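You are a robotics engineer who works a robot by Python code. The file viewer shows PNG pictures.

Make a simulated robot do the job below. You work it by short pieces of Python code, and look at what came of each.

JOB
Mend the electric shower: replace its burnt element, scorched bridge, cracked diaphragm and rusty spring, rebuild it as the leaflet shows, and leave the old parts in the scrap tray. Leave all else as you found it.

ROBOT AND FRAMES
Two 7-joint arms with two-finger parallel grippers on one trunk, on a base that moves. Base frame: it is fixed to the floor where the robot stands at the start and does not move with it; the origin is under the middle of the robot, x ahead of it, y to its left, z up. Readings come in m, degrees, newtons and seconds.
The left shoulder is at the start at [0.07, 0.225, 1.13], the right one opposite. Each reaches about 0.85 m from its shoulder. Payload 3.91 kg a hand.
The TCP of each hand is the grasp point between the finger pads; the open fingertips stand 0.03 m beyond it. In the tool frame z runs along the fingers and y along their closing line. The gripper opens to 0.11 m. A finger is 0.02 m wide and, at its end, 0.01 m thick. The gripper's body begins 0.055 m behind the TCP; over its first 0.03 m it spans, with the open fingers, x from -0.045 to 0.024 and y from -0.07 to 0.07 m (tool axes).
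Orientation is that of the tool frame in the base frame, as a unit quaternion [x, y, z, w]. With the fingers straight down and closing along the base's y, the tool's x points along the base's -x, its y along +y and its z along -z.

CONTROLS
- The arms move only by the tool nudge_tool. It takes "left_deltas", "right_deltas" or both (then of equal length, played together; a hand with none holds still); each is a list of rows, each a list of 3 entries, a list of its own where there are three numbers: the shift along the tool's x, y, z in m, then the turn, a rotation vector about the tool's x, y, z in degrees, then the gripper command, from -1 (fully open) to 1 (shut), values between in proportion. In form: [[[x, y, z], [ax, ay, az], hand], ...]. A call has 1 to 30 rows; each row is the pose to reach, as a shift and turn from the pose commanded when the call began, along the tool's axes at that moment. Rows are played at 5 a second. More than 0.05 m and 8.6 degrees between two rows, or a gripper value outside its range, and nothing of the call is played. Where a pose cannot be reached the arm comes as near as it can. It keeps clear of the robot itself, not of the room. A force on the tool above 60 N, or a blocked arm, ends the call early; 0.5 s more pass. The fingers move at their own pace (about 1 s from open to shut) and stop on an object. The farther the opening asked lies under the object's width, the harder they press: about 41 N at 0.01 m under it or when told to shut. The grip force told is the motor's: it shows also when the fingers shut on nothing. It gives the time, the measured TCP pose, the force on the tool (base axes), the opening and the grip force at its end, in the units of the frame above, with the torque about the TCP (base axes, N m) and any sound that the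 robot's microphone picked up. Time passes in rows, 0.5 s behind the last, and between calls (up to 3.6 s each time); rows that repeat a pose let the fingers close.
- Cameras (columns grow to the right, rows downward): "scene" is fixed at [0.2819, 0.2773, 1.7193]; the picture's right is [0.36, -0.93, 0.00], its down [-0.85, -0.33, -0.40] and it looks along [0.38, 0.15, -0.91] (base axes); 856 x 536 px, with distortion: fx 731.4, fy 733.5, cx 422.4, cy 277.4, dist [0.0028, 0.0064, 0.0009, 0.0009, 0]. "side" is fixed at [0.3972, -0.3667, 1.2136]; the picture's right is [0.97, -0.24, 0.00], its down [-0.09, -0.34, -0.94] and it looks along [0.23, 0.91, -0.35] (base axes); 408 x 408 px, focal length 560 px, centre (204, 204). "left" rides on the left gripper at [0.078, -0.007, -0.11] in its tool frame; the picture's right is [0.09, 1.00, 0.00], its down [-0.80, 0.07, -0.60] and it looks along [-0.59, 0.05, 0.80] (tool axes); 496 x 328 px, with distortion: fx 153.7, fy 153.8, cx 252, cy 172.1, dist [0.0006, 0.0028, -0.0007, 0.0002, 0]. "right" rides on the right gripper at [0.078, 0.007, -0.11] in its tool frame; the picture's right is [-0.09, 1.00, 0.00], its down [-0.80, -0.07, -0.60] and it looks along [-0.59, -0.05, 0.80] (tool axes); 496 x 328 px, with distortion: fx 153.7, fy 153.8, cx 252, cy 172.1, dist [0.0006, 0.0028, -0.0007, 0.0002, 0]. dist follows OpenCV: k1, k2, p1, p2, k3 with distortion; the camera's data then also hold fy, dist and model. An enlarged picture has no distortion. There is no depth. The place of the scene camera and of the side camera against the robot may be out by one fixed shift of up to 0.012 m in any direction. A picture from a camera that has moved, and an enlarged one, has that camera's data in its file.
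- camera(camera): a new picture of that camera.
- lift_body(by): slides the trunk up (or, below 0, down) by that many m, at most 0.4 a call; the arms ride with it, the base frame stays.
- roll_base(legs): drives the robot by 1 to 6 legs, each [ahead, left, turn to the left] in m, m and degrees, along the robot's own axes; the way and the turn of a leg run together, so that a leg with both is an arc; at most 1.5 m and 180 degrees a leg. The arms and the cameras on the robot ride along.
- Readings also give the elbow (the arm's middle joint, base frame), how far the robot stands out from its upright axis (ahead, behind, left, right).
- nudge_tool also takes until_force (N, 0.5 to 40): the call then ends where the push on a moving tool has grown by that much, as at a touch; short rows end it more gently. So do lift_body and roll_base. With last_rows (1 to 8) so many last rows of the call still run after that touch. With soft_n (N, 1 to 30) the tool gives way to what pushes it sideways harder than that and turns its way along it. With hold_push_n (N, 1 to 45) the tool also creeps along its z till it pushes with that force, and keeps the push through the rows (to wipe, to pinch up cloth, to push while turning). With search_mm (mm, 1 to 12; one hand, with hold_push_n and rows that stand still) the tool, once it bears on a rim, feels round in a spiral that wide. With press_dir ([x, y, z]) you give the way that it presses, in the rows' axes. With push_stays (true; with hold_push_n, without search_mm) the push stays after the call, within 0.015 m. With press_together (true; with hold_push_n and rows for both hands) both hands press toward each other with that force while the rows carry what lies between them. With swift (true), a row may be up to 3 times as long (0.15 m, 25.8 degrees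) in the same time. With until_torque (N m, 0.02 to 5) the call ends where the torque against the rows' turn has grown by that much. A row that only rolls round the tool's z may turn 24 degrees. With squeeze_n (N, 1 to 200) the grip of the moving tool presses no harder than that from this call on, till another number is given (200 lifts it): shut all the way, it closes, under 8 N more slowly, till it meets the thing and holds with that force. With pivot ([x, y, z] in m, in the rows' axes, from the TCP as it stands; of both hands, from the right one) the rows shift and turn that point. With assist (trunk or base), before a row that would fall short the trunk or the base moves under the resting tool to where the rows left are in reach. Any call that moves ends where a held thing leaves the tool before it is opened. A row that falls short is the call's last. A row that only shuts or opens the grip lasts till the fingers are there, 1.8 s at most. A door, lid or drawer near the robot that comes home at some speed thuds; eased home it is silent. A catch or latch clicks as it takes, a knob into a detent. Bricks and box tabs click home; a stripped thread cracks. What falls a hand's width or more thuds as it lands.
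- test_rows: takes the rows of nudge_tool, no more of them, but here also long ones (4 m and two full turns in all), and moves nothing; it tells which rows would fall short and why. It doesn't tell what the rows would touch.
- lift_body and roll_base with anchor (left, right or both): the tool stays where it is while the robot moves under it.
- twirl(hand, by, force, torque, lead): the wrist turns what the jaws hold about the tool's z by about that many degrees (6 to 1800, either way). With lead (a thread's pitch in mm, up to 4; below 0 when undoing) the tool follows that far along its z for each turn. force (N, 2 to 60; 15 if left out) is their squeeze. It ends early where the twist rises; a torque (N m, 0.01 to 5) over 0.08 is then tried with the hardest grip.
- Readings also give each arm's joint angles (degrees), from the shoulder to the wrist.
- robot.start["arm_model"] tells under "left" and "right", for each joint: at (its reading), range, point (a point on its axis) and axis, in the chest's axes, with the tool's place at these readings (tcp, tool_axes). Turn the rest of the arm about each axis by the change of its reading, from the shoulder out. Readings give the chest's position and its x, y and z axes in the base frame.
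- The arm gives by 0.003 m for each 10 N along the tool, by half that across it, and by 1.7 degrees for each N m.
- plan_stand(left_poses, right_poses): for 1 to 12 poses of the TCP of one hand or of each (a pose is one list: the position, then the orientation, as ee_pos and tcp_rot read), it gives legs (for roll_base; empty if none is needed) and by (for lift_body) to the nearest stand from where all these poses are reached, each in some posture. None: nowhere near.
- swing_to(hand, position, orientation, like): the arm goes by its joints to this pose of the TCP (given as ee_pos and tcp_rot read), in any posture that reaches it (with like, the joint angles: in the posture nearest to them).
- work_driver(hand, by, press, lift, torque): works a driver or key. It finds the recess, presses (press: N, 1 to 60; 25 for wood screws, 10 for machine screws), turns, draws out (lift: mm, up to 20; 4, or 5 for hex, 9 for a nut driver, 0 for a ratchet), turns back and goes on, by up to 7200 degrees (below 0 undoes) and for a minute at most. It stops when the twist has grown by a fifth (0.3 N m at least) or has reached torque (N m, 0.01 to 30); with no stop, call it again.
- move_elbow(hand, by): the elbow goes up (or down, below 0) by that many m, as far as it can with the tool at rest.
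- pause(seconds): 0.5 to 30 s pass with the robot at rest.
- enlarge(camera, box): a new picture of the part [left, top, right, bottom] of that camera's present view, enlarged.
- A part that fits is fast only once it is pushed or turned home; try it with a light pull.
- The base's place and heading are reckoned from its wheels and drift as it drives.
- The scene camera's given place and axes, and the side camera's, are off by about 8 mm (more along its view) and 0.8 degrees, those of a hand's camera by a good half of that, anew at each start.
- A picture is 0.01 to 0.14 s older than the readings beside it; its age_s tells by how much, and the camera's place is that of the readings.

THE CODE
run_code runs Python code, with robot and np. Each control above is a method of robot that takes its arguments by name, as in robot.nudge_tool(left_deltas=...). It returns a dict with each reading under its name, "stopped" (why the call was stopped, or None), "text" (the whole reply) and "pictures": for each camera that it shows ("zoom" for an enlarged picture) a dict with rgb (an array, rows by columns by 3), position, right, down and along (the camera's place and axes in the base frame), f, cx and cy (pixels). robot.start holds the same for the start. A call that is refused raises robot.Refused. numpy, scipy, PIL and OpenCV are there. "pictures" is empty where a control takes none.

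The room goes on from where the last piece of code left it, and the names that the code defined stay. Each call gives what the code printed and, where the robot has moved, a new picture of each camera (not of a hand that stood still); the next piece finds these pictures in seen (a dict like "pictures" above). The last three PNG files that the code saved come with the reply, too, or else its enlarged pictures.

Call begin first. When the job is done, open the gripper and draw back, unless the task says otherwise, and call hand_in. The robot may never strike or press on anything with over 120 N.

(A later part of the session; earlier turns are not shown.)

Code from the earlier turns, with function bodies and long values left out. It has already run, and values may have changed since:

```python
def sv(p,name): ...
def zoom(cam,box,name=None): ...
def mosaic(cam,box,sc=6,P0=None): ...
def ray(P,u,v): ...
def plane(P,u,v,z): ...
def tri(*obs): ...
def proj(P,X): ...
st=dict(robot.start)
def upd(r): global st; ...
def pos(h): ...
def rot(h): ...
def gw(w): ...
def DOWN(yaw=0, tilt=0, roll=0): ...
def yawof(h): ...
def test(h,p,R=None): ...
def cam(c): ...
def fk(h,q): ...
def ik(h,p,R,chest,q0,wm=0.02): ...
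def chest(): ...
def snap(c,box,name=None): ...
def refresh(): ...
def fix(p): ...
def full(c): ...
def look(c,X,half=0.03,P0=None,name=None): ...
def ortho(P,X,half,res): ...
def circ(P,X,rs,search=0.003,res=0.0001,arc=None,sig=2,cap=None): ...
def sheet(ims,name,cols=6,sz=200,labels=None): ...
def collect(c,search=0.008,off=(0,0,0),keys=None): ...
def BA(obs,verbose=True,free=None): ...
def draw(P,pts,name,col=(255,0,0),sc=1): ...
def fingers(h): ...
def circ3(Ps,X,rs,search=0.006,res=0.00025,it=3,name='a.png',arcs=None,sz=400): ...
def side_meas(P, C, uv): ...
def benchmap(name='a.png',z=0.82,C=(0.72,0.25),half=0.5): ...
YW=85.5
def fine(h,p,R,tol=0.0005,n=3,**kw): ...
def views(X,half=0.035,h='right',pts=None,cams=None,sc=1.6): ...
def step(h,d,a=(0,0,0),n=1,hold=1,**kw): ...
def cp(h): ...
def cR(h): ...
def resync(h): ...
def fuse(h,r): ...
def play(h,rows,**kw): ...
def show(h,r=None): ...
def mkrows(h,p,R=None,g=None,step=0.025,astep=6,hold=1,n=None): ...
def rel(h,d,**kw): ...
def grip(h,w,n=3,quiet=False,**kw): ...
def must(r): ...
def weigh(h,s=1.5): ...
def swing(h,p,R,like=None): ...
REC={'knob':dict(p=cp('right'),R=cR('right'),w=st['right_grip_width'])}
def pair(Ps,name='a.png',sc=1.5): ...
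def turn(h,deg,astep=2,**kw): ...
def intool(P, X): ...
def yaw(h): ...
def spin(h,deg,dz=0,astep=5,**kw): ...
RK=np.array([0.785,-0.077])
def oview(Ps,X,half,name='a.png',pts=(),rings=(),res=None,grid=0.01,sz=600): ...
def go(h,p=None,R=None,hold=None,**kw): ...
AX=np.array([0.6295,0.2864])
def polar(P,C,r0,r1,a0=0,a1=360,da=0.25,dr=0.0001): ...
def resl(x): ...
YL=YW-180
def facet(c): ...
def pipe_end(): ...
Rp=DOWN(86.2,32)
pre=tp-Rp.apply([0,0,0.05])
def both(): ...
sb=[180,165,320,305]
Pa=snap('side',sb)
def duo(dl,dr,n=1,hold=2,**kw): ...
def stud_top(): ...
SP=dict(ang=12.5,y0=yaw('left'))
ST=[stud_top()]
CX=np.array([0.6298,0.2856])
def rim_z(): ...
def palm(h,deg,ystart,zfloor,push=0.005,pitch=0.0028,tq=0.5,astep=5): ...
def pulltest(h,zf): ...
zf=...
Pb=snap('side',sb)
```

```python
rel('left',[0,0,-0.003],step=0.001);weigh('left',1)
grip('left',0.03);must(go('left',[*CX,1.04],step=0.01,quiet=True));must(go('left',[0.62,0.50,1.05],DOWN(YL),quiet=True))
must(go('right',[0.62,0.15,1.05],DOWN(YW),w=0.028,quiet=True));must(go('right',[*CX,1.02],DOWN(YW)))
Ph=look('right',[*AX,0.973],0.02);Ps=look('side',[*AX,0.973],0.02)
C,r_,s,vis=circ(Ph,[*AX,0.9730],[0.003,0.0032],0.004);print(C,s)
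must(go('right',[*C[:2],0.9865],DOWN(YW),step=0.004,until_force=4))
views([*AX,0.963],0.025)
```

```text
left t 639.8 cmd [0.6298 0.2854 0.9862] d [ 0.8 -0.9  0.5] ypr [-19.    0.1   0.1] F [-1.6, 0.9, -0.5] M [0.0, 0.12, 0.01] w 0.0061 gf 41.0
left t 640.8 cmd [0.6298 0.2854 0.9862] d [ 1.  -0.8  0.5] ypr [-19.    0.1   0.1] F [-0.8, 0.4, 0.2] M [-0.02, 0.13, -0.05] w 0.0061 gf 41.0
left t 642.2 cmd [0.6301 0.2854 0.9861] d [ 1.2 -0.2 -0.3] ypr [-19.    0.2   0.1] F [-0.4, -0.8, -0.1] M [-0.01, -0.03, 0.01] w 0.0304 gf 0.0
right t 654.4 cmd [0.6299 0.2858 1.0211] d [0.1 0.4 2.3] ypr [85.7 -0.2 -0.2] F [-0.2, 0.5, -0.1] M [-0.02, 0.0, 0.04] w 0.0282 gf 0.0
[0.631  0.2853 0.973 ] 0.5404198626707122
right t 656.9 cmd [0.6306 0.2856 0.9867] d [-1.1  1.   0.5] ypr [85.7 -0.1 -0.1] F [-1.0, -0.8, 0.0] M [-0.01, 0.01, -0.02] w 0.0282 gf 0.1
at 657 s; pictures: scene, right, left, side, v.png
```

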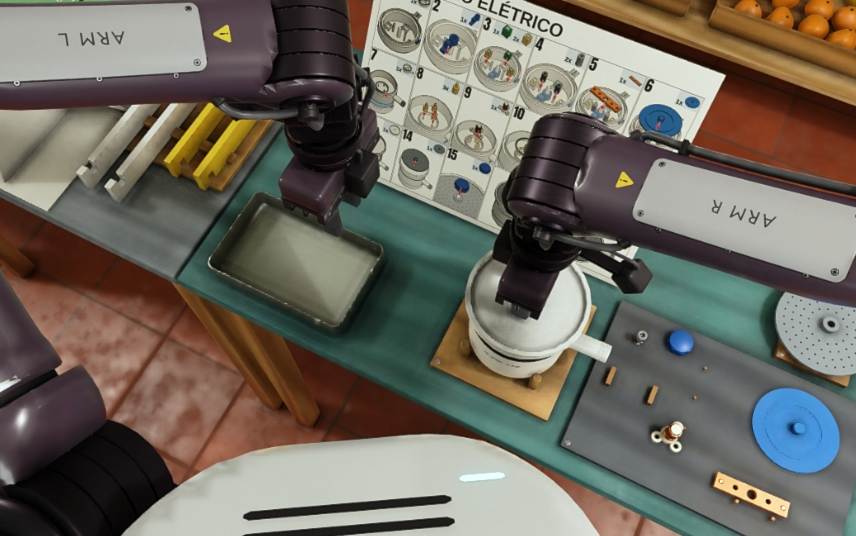

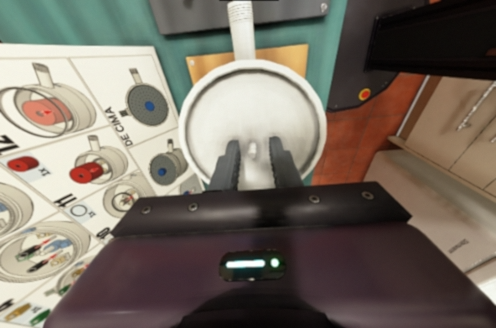

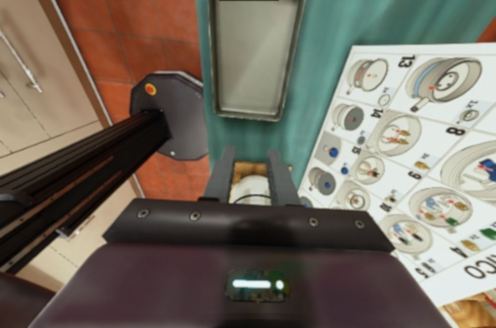

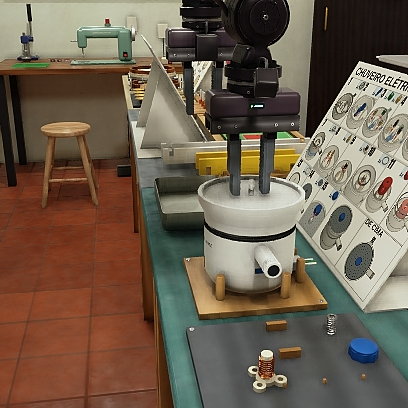

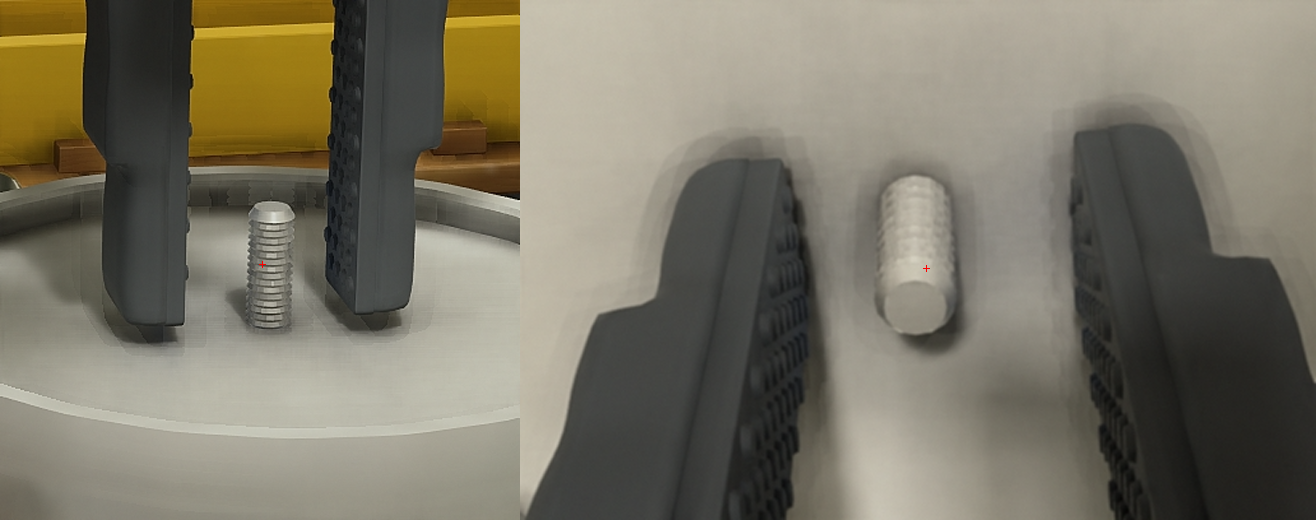

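```python
rel('right',[0.0014,-0.0005,-0.001]);grip('right',0.0,squeeze_n=200)
REC['spreader']=dict(p=cp('right'),R=cR('right'))
must(rel('right',[0,0,0.006],step=0.001,until_force=5));weigh('right',1)
must(rel('right',[0,0,0.065],step=0.004,until_force=4))
P=look('side',[*AX,0.955],0.1);pair([P],sc=2.2)
```

```text
right t 657.6 cmd [0.6318 0.2852 0.9861] d [-1.1  0.4  1.7] ypr [85.7 -0.1 -0.1] F [-0.6, 0.2, 0.3] M [0.03, -0.01, -0.01] w 0.0282 gf 0.1
right t 658.7 cmd [0.6317 0.2855 0.986 ] d [-0.4  0.9 -0.2] ypr [85.7  0.   0. ] F [0.3, -0.6, -0.3] M [0.01, 0.03, 0.01] w 0.0065 gf 41.0
right t 660.3 cmd [0.6315 0.2854 0.9921] d [-0.5 -0.1  0.1] ypr [85.7  0.   0. ] F [-0.2, -1.0, -0.6] M [-0.01, -0.03, 0.02] w 0.0065 gf 40.6
right t 661.3 cmd [0.6315 0.2854 0.9921] d [-0.5 -0.1 -0.1] ypr [85.7  0.   0. ] F [-0.3, -0.3, -0.3] M [0.0, -0.01, 0.0] w 0.0065 gf 40.8
right t 665.5 cmd [0.6316 0.2855 1.0572] d [0.2 0.5 0.6] ypr [85.7  0.   0. ] F [-0.5, -0.2, 0.0] M [0.01, 0.04, 0.01] w 0.0065 gf 40.4
at 666 s; pictures: scene, right, side, a.png
```

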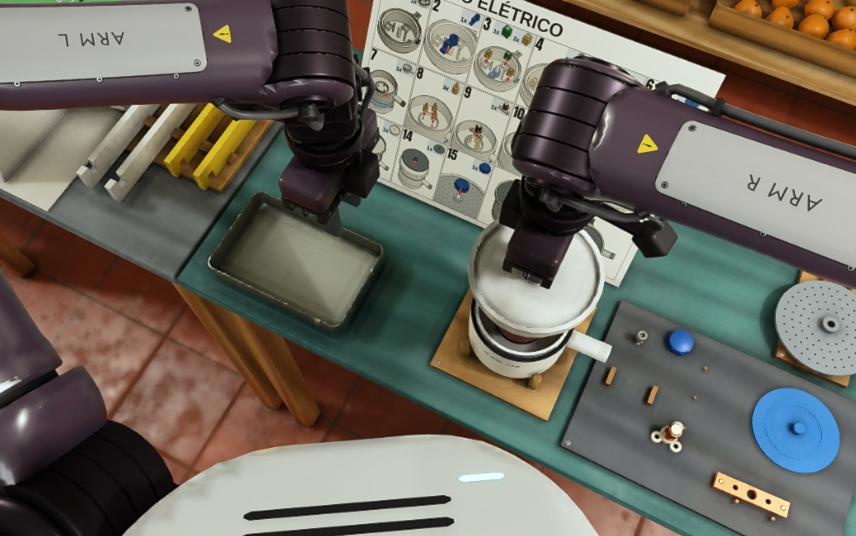

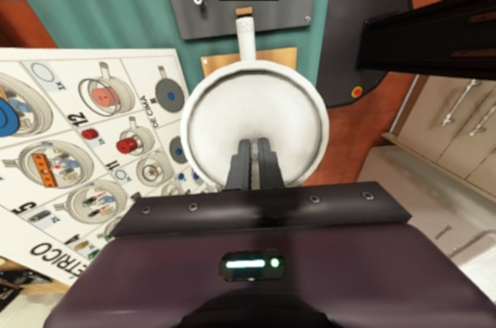

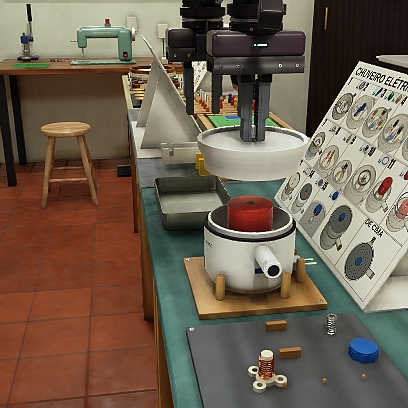

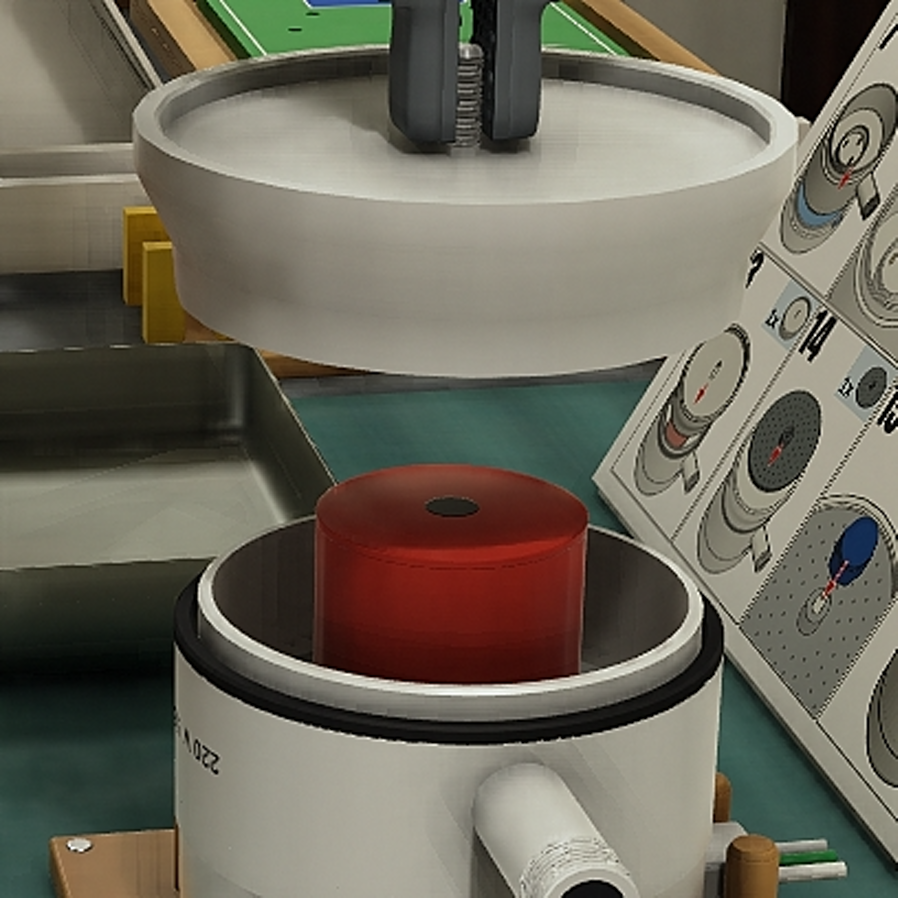

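```python
must(go('right',[0.64,0.10,1.057],DOWN(YW),quiet=True))
must(go('right',[0.7857,-0.0771,1.0],DOWN(YW),quiet=True))
must(go('right',[0.7857,-0.0771,0.925],DOWN(YW),step=0.01,until_force=4))
r=go('right',[0.7857,-0.0771,0.90],step=0.001,until_force=2.5)
rel('right',[0,0,-0.0006]);weigh('right',1)
views([*RK,0.86],0.08,cams=['right','scene'])
```

```text
right t 676.0 cmd [ 0.7855 -0.077   0.9244] d [-0.6  0.3 -1.7] ypr [85.1  0.2 -0.3] F [-0.6, 0.4, -1.0] M [0.04, 0.0, 0.01] w 0.0065 gf 40.6
right t 680.3 cmd [ 0.7856 -0.0771  0.9073] d [-1.3 -2.  -0. ] ypr [85.1 -0.2  0.1] F [0.2, 0.0, -1.2] M [-0.01, 0.01, 0.01] w 0.0065 gf 41.6
   > stopped in row 19 (right hand): the force on the tool changed by as much as was asked; the commanded pose now lies on the row's line, as far along as the tool got
right t 680.7 cmd [ 0.7856 -0.0772  0.907 ] d [-0.3 -0.4  1. ] ypr [85.1 -0.1  0.1] F [0.5, -0.7, 1.5] M [-0.12, -0.04, 0.02] w 0.0065 gf 41.9
right t 681.7 cmd [ 0.7856 -0.0772  0.907 ] d [-0.4 -0.2  1. ] ypr [85.1 -0.1  0.1] F [0.4, -0.5, 2.9] M [-0.15, 0.0, 0.02] w 0.0065 gf 41.0
at 682 s; pictures: scene, right, side, v.png
```

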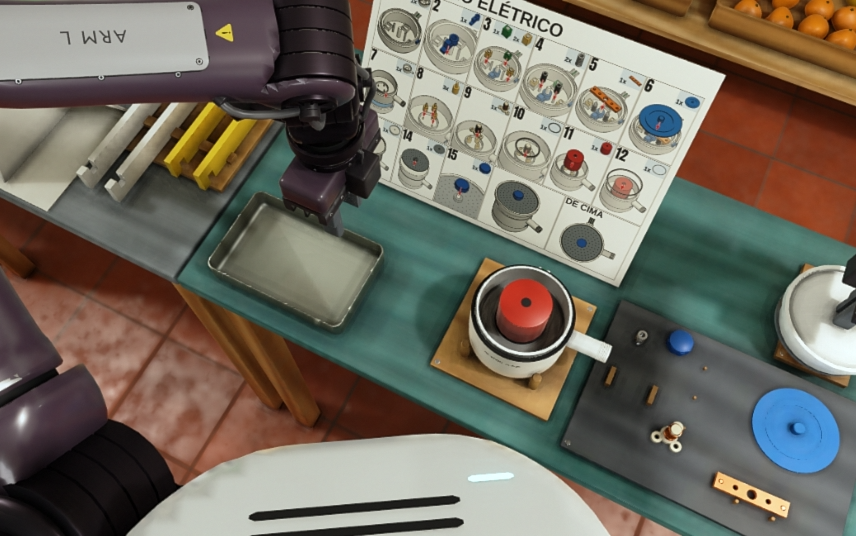

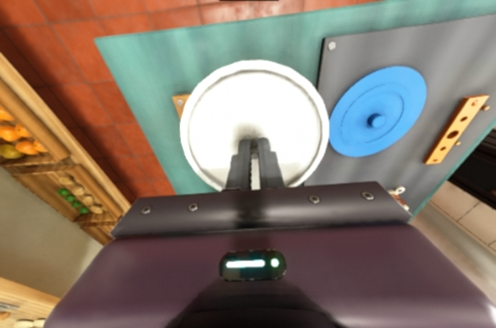

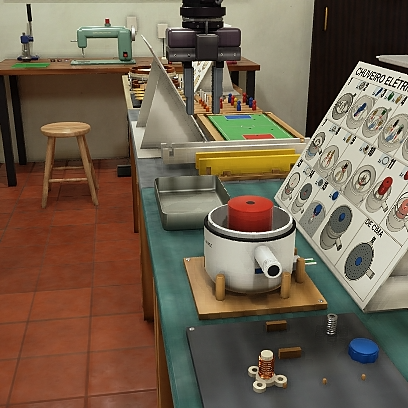

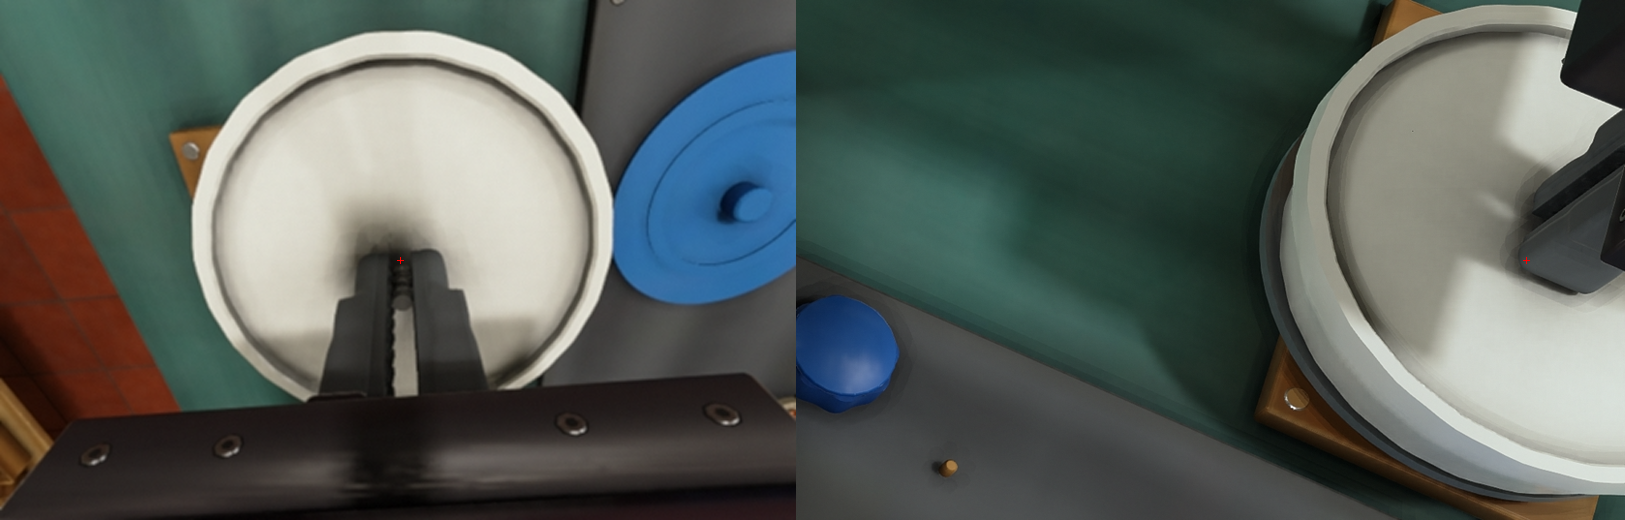

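```python
REC['spreader'].update(park=cp('right'),parkR=cR('right'))
grip('right',0.028);must(rel('right',[0,0,0.04],step=0.01,quiet=True))
must(go('right',[0.70,0.0,1.04],quiet=True))
Pc=look('scene',[*AX,0.92],0.07);Ps=look('side',[*AX,0.92],0.07)
must(go('right',[0.63,0.30,1.03],DOWN(YW),w=0.07,quiet=True))
Ph=look('right',[*AX,0.92],0.065)
Xc=circ3([Ph,Pc,Ps],[*AX,0.937],np.arange(0.026,0.0295,0.0005),name='a.png')
Xb=circ3([Ph,Pc],[*AX,0.922],np.arange(0.0495,0.0535,0.0005),name='b.png',sz=600)
```

```text
right t 682.9 cmd [ 0.7854 -0.0771  0.907 ] d [-0.4  0.3  0.1] ypr [85.1 -0.2  0.2] F [0.1, -1.0, -0.3] M [-0.04, -0.02, 0.03] w 0.0283 gf 0.0
[0.6307 0.2864 0.9409] [0.5 1.1 1.2] [(np.float64(0.029), np.float64(0.56)), (np.float64(0.029), np.float64(0.49)), (np.float64(0.029), np.float64(0.46))]
[0.6308 0.2852 0.923 ] [0.5 0.5] [(np.float64(0.053), np.float64(1.23)), (np.float64(0.053), np.float64(1.34))]
at 691 s; pictures: scene, right, side, a.png, b.png
```

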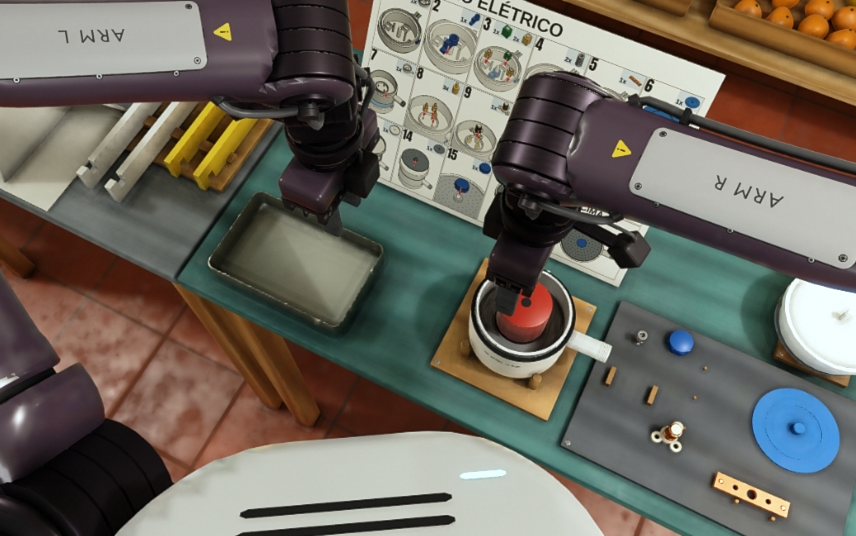

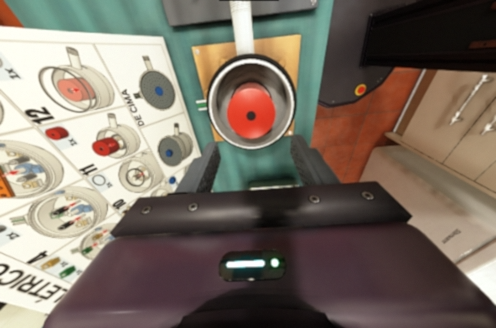

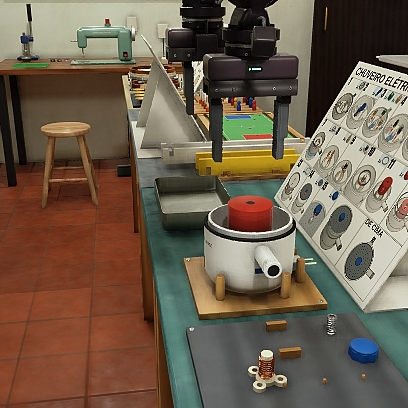

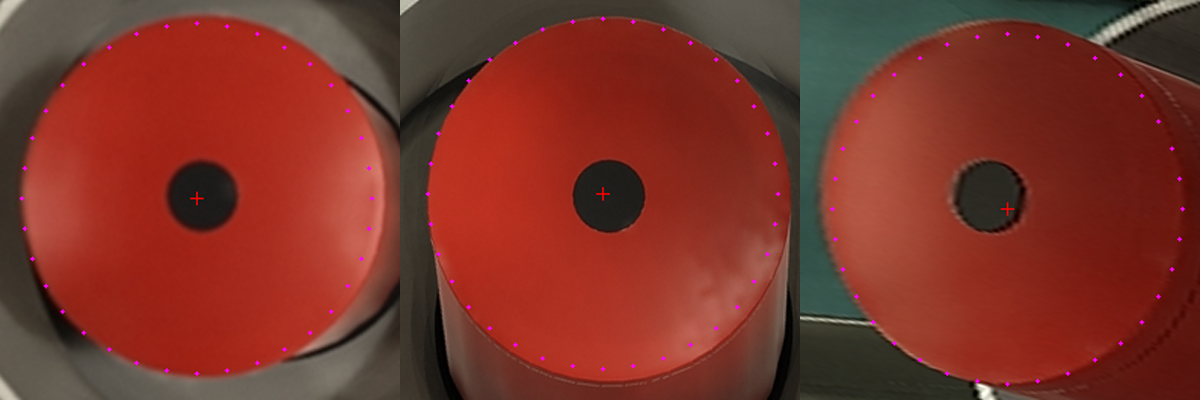

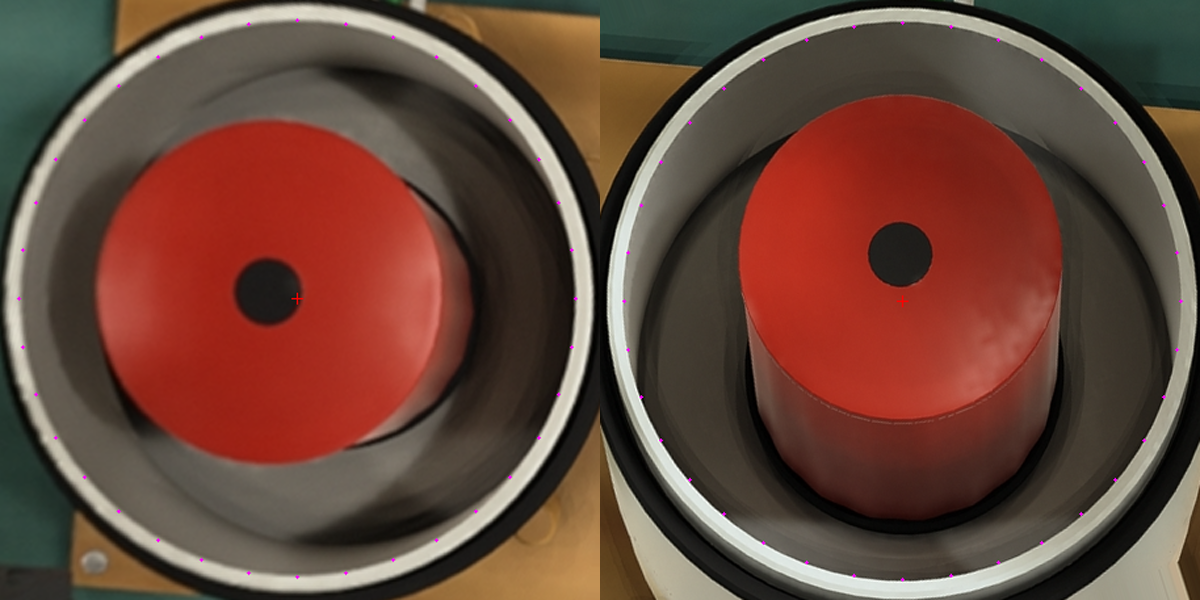

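```python
Xc=circ3([Ph,Pc,Ps],Xc,[0.0058,0.006],search=0.004,res=0.0001,name=None)
CX=np.array([0.6312,0.2854])
must(go('right',[*CX,0.985],DOWN(YW),w=0.072,step=0.01))
must(go('right',[*CX,0.948],DOWN(YW),step=0.004,until_force=4))
views([*CX,0.935],0.045)
grip('right',0.0,squeeze_n=200);weigh('right',1)
REC['cup']=dict(p=cp('right'),R=cR('right'),w=st['right_grip_width'])
Pa=snap('side',sb)
rel('right',[0,0,0.003],step=0.001,until_force=9);F=weigh('right',1)
Pb=snap('side',sb);pair([Pa,Pb])
```

```text
[0.6307 0.2852 0.9421] [0.6 0.4 0.5] [(np.float64(0.0058), np.float64(0.74)), (np.float64(0.006), np.float64(1.07)), (np.float64(0.006), np.float64(0.82))]
right t 693.1 cmd [0.6309 0.2851 0.9853] d [-0.9 -1.   0.8] ypr [85.5  0.1  0.1] F [0.4, 0.8, 0.2] M [0.02, 0.0, -0.01] w 0.0717 gf 0.0
right t 695.5 cmd [0.6311 0.2852 0.9482] d [-0.3 -0.8  1. ] ypr [85.5  0.1  0.1] F [0.1, 0.3, 0.4] M [0.01, 0.03, 0.02] w 0.0717 gf 0.0
right t 696.7 cmd [0.6311 0.285  0.9484] d [-0.2 -0.9  0.6] ypr [85.7  0.4  0.1] F [-0.6, -1.0, -0.6] M [0.01, 0.02, -0.05] w 0.0589 gf 40.9
right t 697.7 cmd [0.6311 0.285  0.9484] d [-0.2 -0.9  0.6] ypr [85.7  0.4  0.1] F [0.2, -1.3, 0.2] M [-0.05, 0.02, -0.03] w 0.0589 gf 41.0
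right t 698.7 cmd [0.6311 0.285  0.9514] d [ 0.5 -1.1 -1.6] ypr [85.7  0.5  0.1] F [0.9, -1.9, -3.7] M [-0.15, 0.07, -0.08] w 0.0589 gf 40.5
right t 699.7 cmd [0.6311 0.285  0.9514] d [ 0.6 -1.  -1.5] ypr [85.7  0.5  0.1] F [-1.5, -0.7, -4.0] M [-0.12, 0.09, -0.09] w 0.0589 gf 41.0
at 700 s; pictures: scene, right, side, v.png, a.png
```

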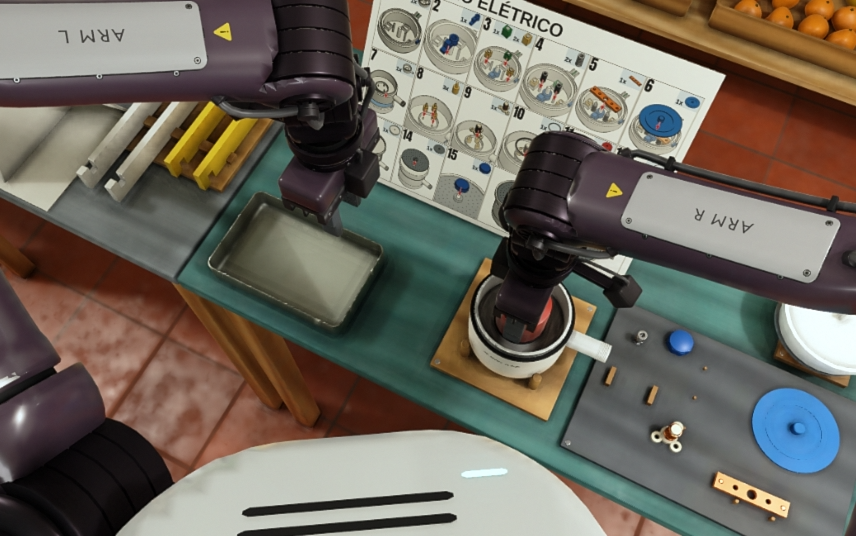

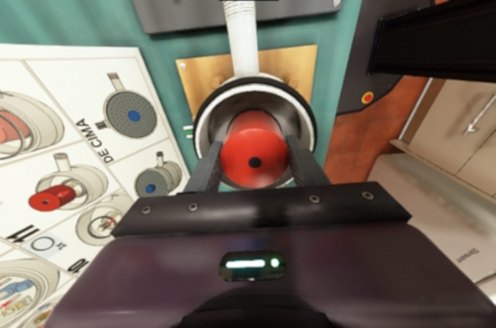

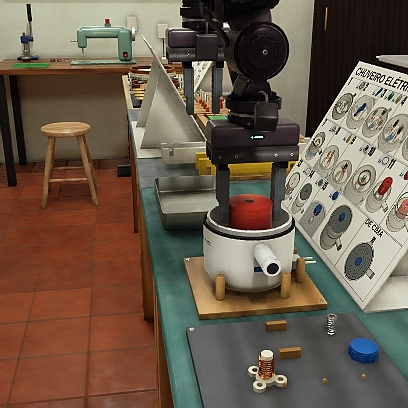

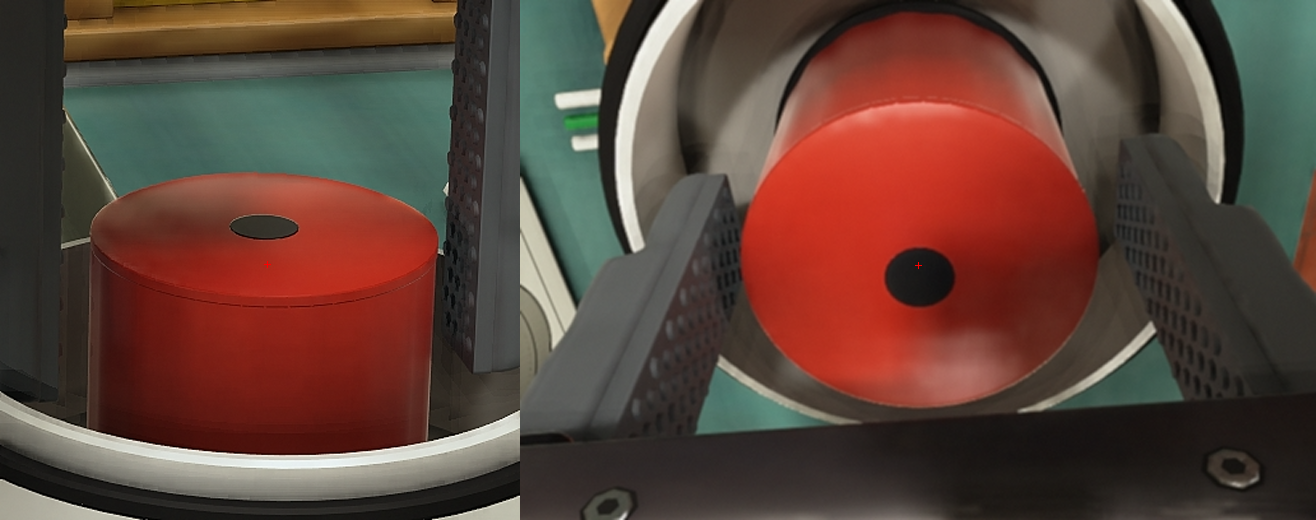

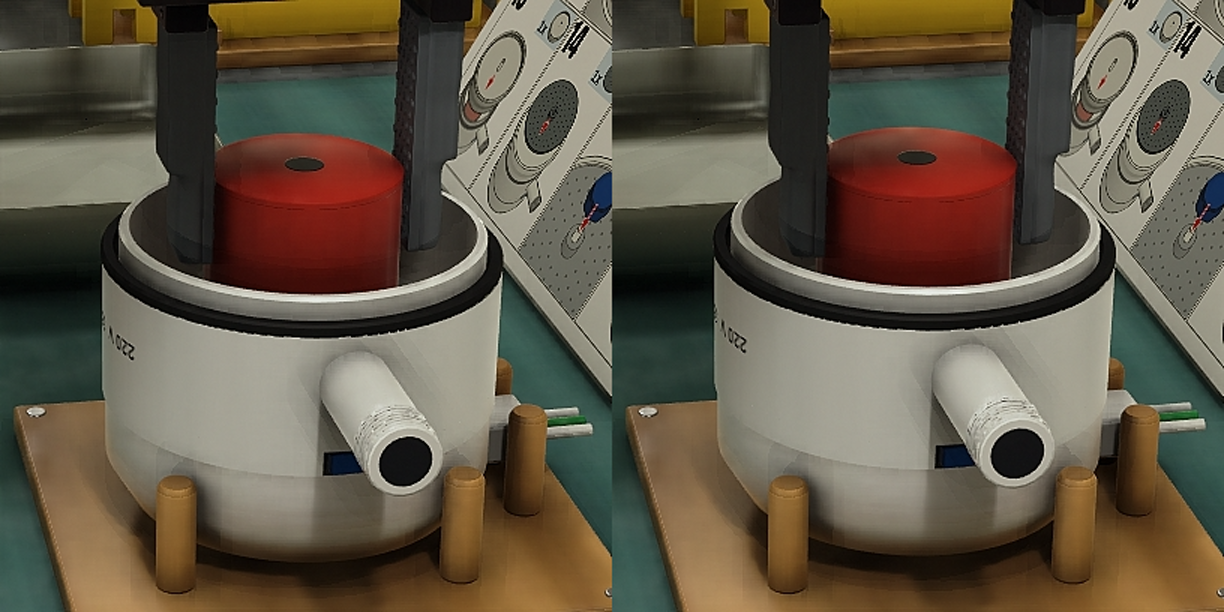

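```python
rel('right',[0,0,-0.003],step=0.001)
cb=[205,95,305,161];Ha=snap('right',cb)
for k in range(12):
    r=turn('right',2.5,astep=1.25,quiet=True);print(round(yaw('right')-YW,1),r['right_force'],r['right_moment'],r['right_grip_width'])
    if r['stopped'] or abs(r['right_moment'][2])>1.2: break
Hb=snap('right',cb);pair([Ha,Hb],sc=1.4)
```

```text
right t 700.6 cmd [0.6311 0.285  0.9484] d [ 0.5  0.7 -0.5] ypr [85.5  0.6 -0. ] F [-1.5, -2.8, -3.5] M [-0.22, -0.06, -0.15] w 0.0589 gf 40.6
2.5 [-0.5, -4.0, -2.4] [-0.21, -0.07, -0.58] 0.0589
5.0 [0.5, -4.1, -3.4] [-0.28, -0.07, -0.47] 0.0589
7.5 [1.0, -3.2, -1.1] [-0.22, -0.12, -0.45] 0.0589
10.0 [2.1, -3.7, -1.4] [-0.27, -0.11, -0.46] 0.0589
12.5 [0.1, -3.1, -0.1] [-0.24, -0.08, -0.36] 0.0589
15.0 [0.3, -3.3, -0.3] [-0.26, -0.01, -0.36] 0.0589
17.5 [-0.9, -3.5, -1.6] [-0.28, 0.16, -0.29] 0.0589
20.0 [0.9, -2.4, -2.1] [-0.23, -0.1, -0.3] 0.0589
22.5 [0.8, -2.5, -3.5] [-0.23, -0.09, -0.19] 0.0589
25.0 [0.8, -3.6, -2.9] [-0.23, -0.11, -0.12] 0.0589
27.5 [1.8, -2.8, -1.2] [-0.21, -0.04, -0.15] 0.0589
30.0 [0.2, -2.0, -2.7] [-0.18, -0.07, -0.15] 0.0589
at 711 s; pictures: scene, right, side, a.png
```

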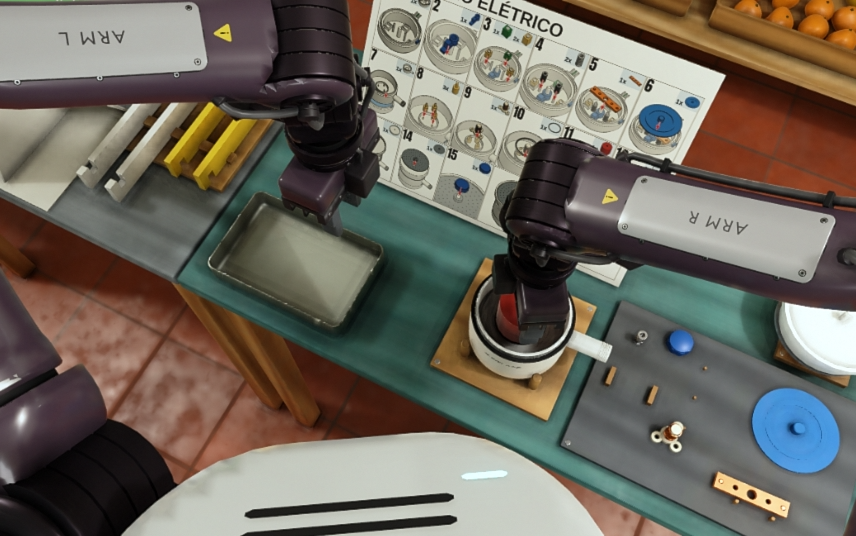

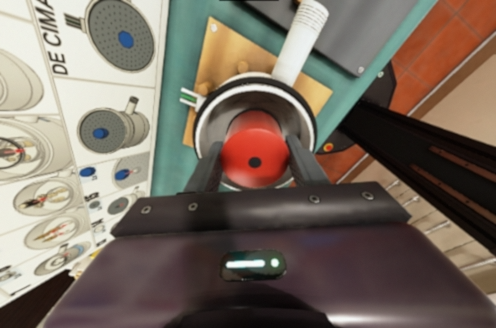

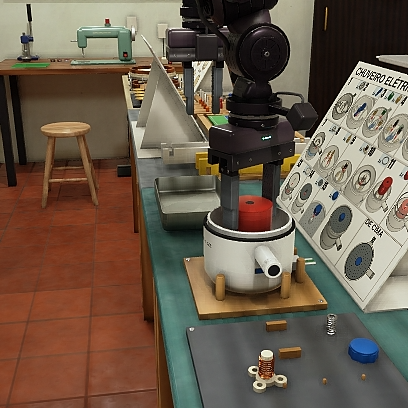

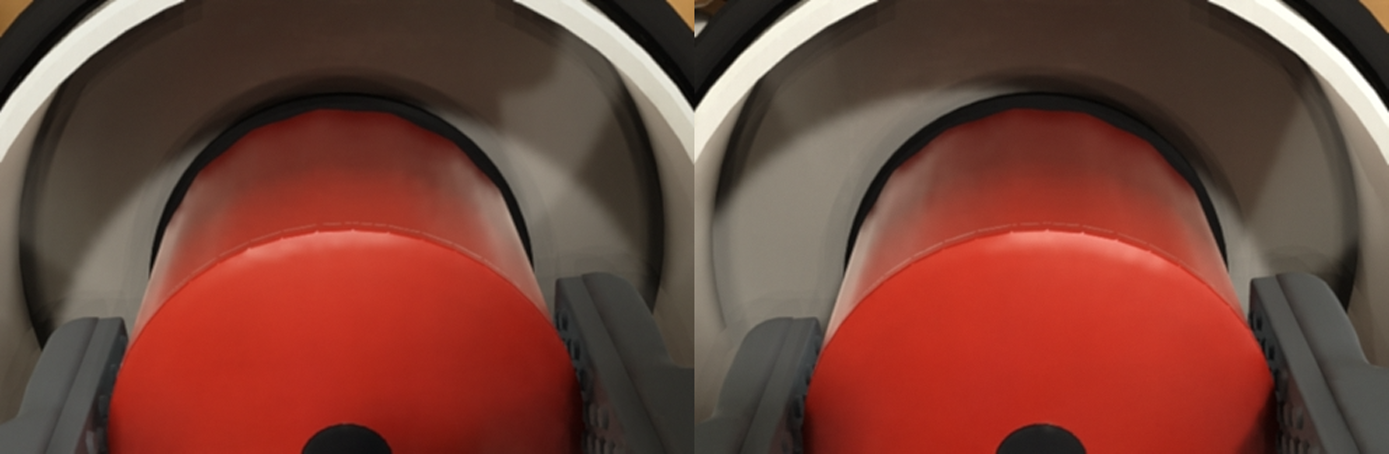

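```python
CU=dict(ang=30.0)
grip('right',0.072,quiet=True)
for k in range(7):
    must(spin('right',(YW-yaw('right')),astep=8))
    go('right',[0.6311,0.2850,0.9484+CU['ang']/360*0.002],DOWN(YW),quiet=True,hold=3)
    grip('right',0.0,squeeze_n=25,quiet=True)
    must(spin('right',180,dz=0.0012,astep=6,until_torque=0.4));CU['ang']+=180
    rel('right',[0,0,0.0025],step=0.001,quiet=True);F=weigh('right',1)
    print('ang',CU['ang'],F)
    if F[2]>-2.2: break
    rel('right',[0,0,-0.0027],step=0.001,quiet=True)
    grip('right',0.072,quiet=True)
Pb=snap('side',sb);pair([Pa,Pb])
```

```text
right t 712.9 cmd [0.631  0.285  0.9485] d [-0.6  1.   0.3] ypr [85.5  0.1  0.1] F [0.3, 0.0, 0.2] M [0.0, 0.01, -0.02] w 0.072 gf 0.1
right t 722.7 cmd [0.631  0.2849 0.9496] d [-2.2  0.1 -0.1] ypr [-94.2   0.4  -0.1] F [1.4, 2.5, -1.6] M [0.1, -0.09, -0.02] w 0.059 gf 22.9
right t 724.5 cmd [0.631  0.2849 0.9521] d [-2.3 -0.2 -2.4] ypr [-94.2   0.5  -0. ] F [2.0, 2.2, -4.3] M [0.16, -0.1, -0.04] w 0.059 gf 23.0
ang 210.0 [ 2.   2.2 -4.3]
right t 732.5 cmd [0.6309 0.2842 0.9494] d [ 1.6 -0.1  0.1] ypr [85.4  0.3 -0. ] F [0.2, 0.5, 0.6] M [-0.02, 0.03, -0.01] w 0.0718 gf 0.0
right t 741.9 cmd [0.6312 0.2855 0.9503] d [ 0.2  0.2 -0. ] ypr [-94.4  -0.2  -0.2] F [0.6, -0.8, -1.6] M [-0.09, -0.04, -0.02] w 0.0591 gf 23.4
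right t 743.8 cmd [0.6312 0.2855 0.9528] d [-0.8 -1.3 -0.3] ypr [-94.5  -0.2  -0.2] F [0.8, 0.2, -4.3] M [-0.02, 0.01, -0.03] w 0.0591 gf 23.3
ang 390.0 [ 0.8  0.2 -4.3]
right t 752.1 cmd [0.6305 0.2853 0.9503] d [ 0.  -0.1  1.1] ypr [85.4  0.1 -0.2] F [0.3, -0.5, -0.2] M [0.05, 0.01, 0.04] w 0.072 gf 0.0
right t 761.2 cmd [0.631  0.2852 0.9515] d [-0.8 -0.  -0.7] ypr [-94.5  -0.1  -0.1] F [0.3, 1.8, 0.1] M [-0.07, 0.13, -0.03] w 0.0589 gf 23.6
right t 763.3 cmd [0.631  0.2852 0.954 ] d [ 0.3  0.4 -0.7] ypr [-94.6   0.1   0.1] F [-0.4, 1.2, -3.9] M [0.09, 0.12, -0.07] w 0.0589 gf 23.3
ang 570.0 [-0.4  1.2 -3.9]
right t 771.0 cmd [0.6307 0.2854 0.9519] d [-1.   0.2  0.2] ypr [85.2  0.1 -0.2] F [0.2, 0.9, -0.9] M [0.03, 0.02, 0.01] w 0.0721 gf 0.2
right t 780.5 cmd [0.6314 0.2852 0.9527] d [-0.2 -1.1  0.5] ypr [-94.1   0.2  -0.2] F [-1.1, 1.1, 2.4] M [0.06, 0.03, 0.01] w 0.059 gf 23.6
right t 782.3 cmd [0.6314 0.2853 0.9552] d [-0.1  0.6 -0. ] ypr [-94.5   0.2  -0. ] F [-0.1, -0.4, -0.8] M [0.01, -0.01, 0.01] w 0.059 gf 23.4
ang 750.0 [-0.1 -0.4 -0.8]
at 782 s; pictures: scene, right, side, a.png
```

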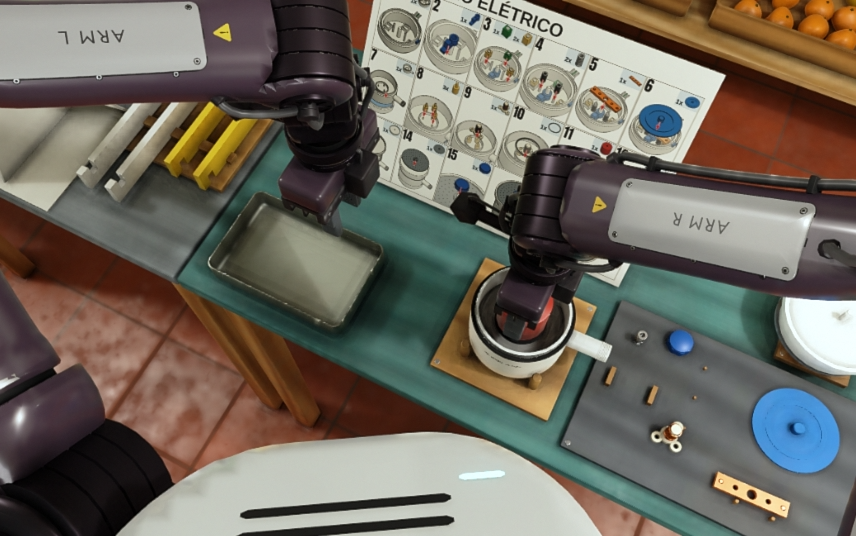

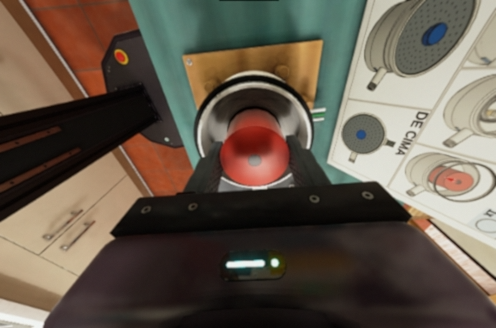

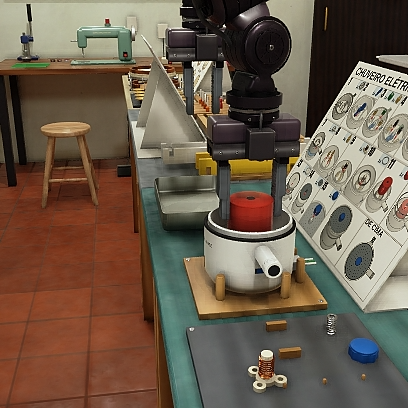

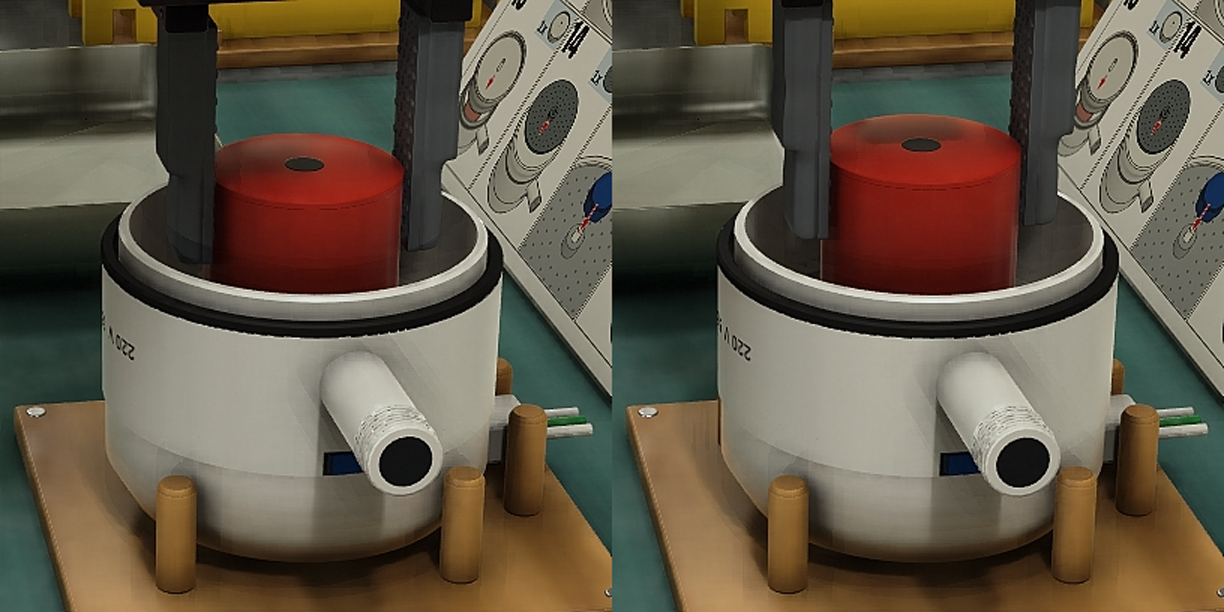

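```python
REC['cup'].update(free=cp('right'),ang=CU['ang'])
must(rel('right',[0,0,0.075],step=0.004,until_force=4))
must(spin('right',YW-yaw('right'),astep=8))
P=look('side',[*AX,0.945],0.08);pair([P],'b.png',sc=2)
CP=np.array([0.556,0.145])
must(go('right',[*CP,1.03],DOWN(YW),quiet=True))
must(go('right',[*CP,0.91],DOWN(YW),step=0.012,until_force=4))
r=go('right',[*CP,0.875],step=0.0012,until_force=2.5)
rel('right',[0,0,-0.0006]);weigh('right',1)
```

```text
right t 786.9 cmd [0.6314 0.2851 1.0302] d [-0.1 -0.7 -0.2] ypr [-94.5   0.2  -0. ] F [-0.1, -1.0, -1.2] M [-0.05, -0.02, -0.01] w 0.059 gf 22.9
right t 792.6 cmd [0.6315 0.2851 1.0304] d [0.6 0.3 0.4] ypr [85.5  0.1  0.1] F [0.2, -1.1, -0.5] M [0.01, 0.01, 0.0] w 0.059 gf 23.0
right t 801.5 cmd [0.5555 0.1452 0.9099] d [-1.1  0.5 -0.2] ypr [85.7  0.1  0.1] F [0.4, -0.1, -0.6] M [-0.02, 0.03, 0.0] w 0.059 gf 23.6
right t 806.5 cmd [0.5558 0.1451 0.8856] d [ 0.2  0.4 -0. ] ypr [85.7  0.1  0.1] F [-1.1, -0.8, -1.1] M [-0.01, -0.01, 0.02] w 0.059 gf 22.8
   > stopped in row 23 (right hand): the force on the tool changed by as much as was asked; the commanded pose now lies on the row's line, as far along as the tool got
right t 807.0 cmd [0.5559 0.1449 0.885 ] d [ 0.2 -0.6 -0.2] ypr [85.7  0.1  0.1] F [0.2, 0.2, 1.1] M [-0.01, -0.02, -0.02] w 0.059 gf 23.1
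right t 808.0 cmd [0.5559 0.1449 0.885 ] d [ 0.2 -0.6 -0.2] ypr [85.7  0.1  0.1] F [-1.4, -0.5, 1.9] M [-0.01, -0.03, 0.01] w 0.059 gf 23.8
at 808 s; pictures: scene, right, side, b.png
```

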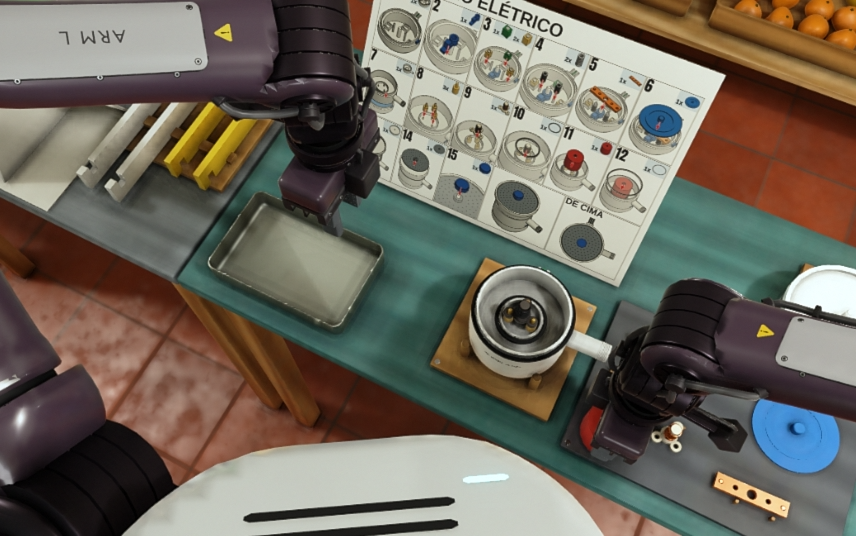

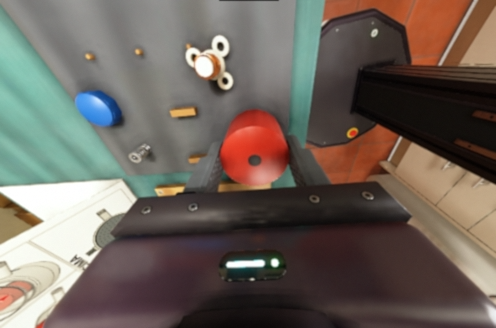

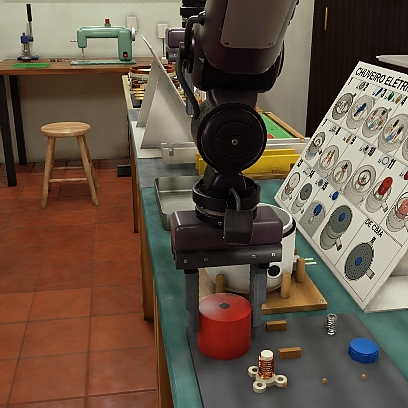

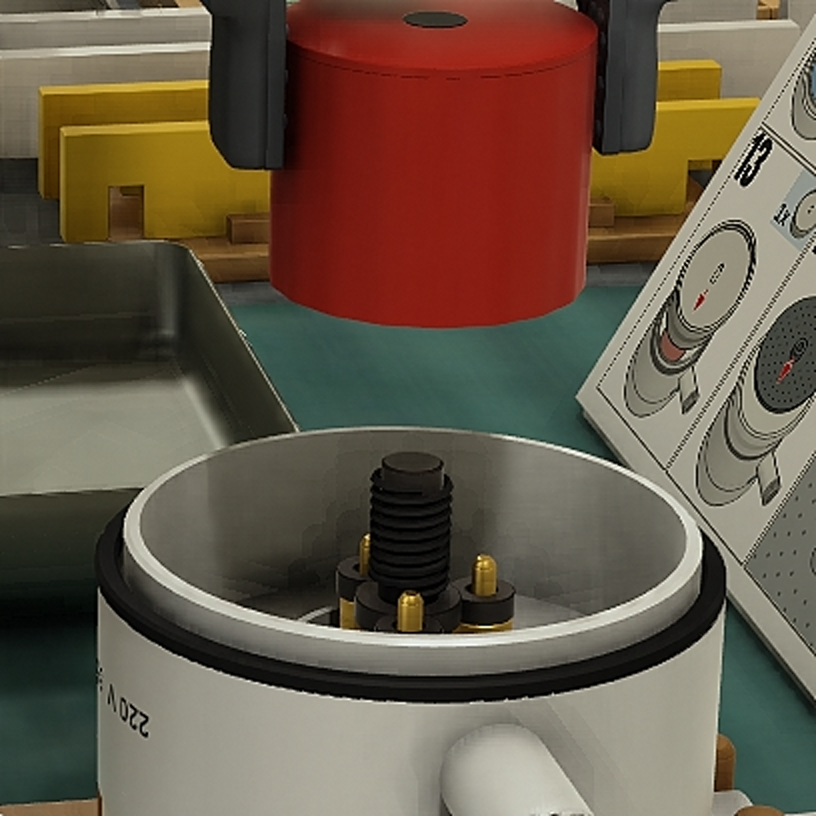

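```python
REC['cup'].update(park=cp('right'),parkR=cR('right'))
grip('right',0.072);must(rel('right',[0,0,0.05],step=0.01,quiet=True));must(go('right',[*CP,1.0],quiet=True))
Pc=look('scene',[*CX,0.91],0.04);Ps=look('side',[*CX,0.92],0.03)
must(go('right',[0.634,0.335,1.0],DOWN(YW),w=0.05,quiet=True))
Ph=look('right',[*CX,0.91],0.04)
Xe=circ3([Ph,Pc,Ps],[*CX,0.938],[0.0055,0.0058,0.006],search=0.004,res=0.0001,name='b.png',sz=300)
oview([Ph,Pc],[*CX,0.912],0.04,sz=700)
```

```text
right t 809.2 cmd [0.5559 0.1447 0.8848] d [-0.  -0.5 -0.7] ypr [85.7  0.1  0.2] F [0.0, -0.4, 0.0] M [-0.01, 0.01, -0.02] w 0.0721 gf 0.1
[0.6297 0.2846 0.9397] [0.6 1.1 0.7] [(np.float64(0.0055), np.float64(0.8)), (np.float64(0.0055), np.float64(0.78)), (np.float64(0.0058), np.float64(0.21))]
at 815 s; pictures: scene, right, side, b.png, a.png
```

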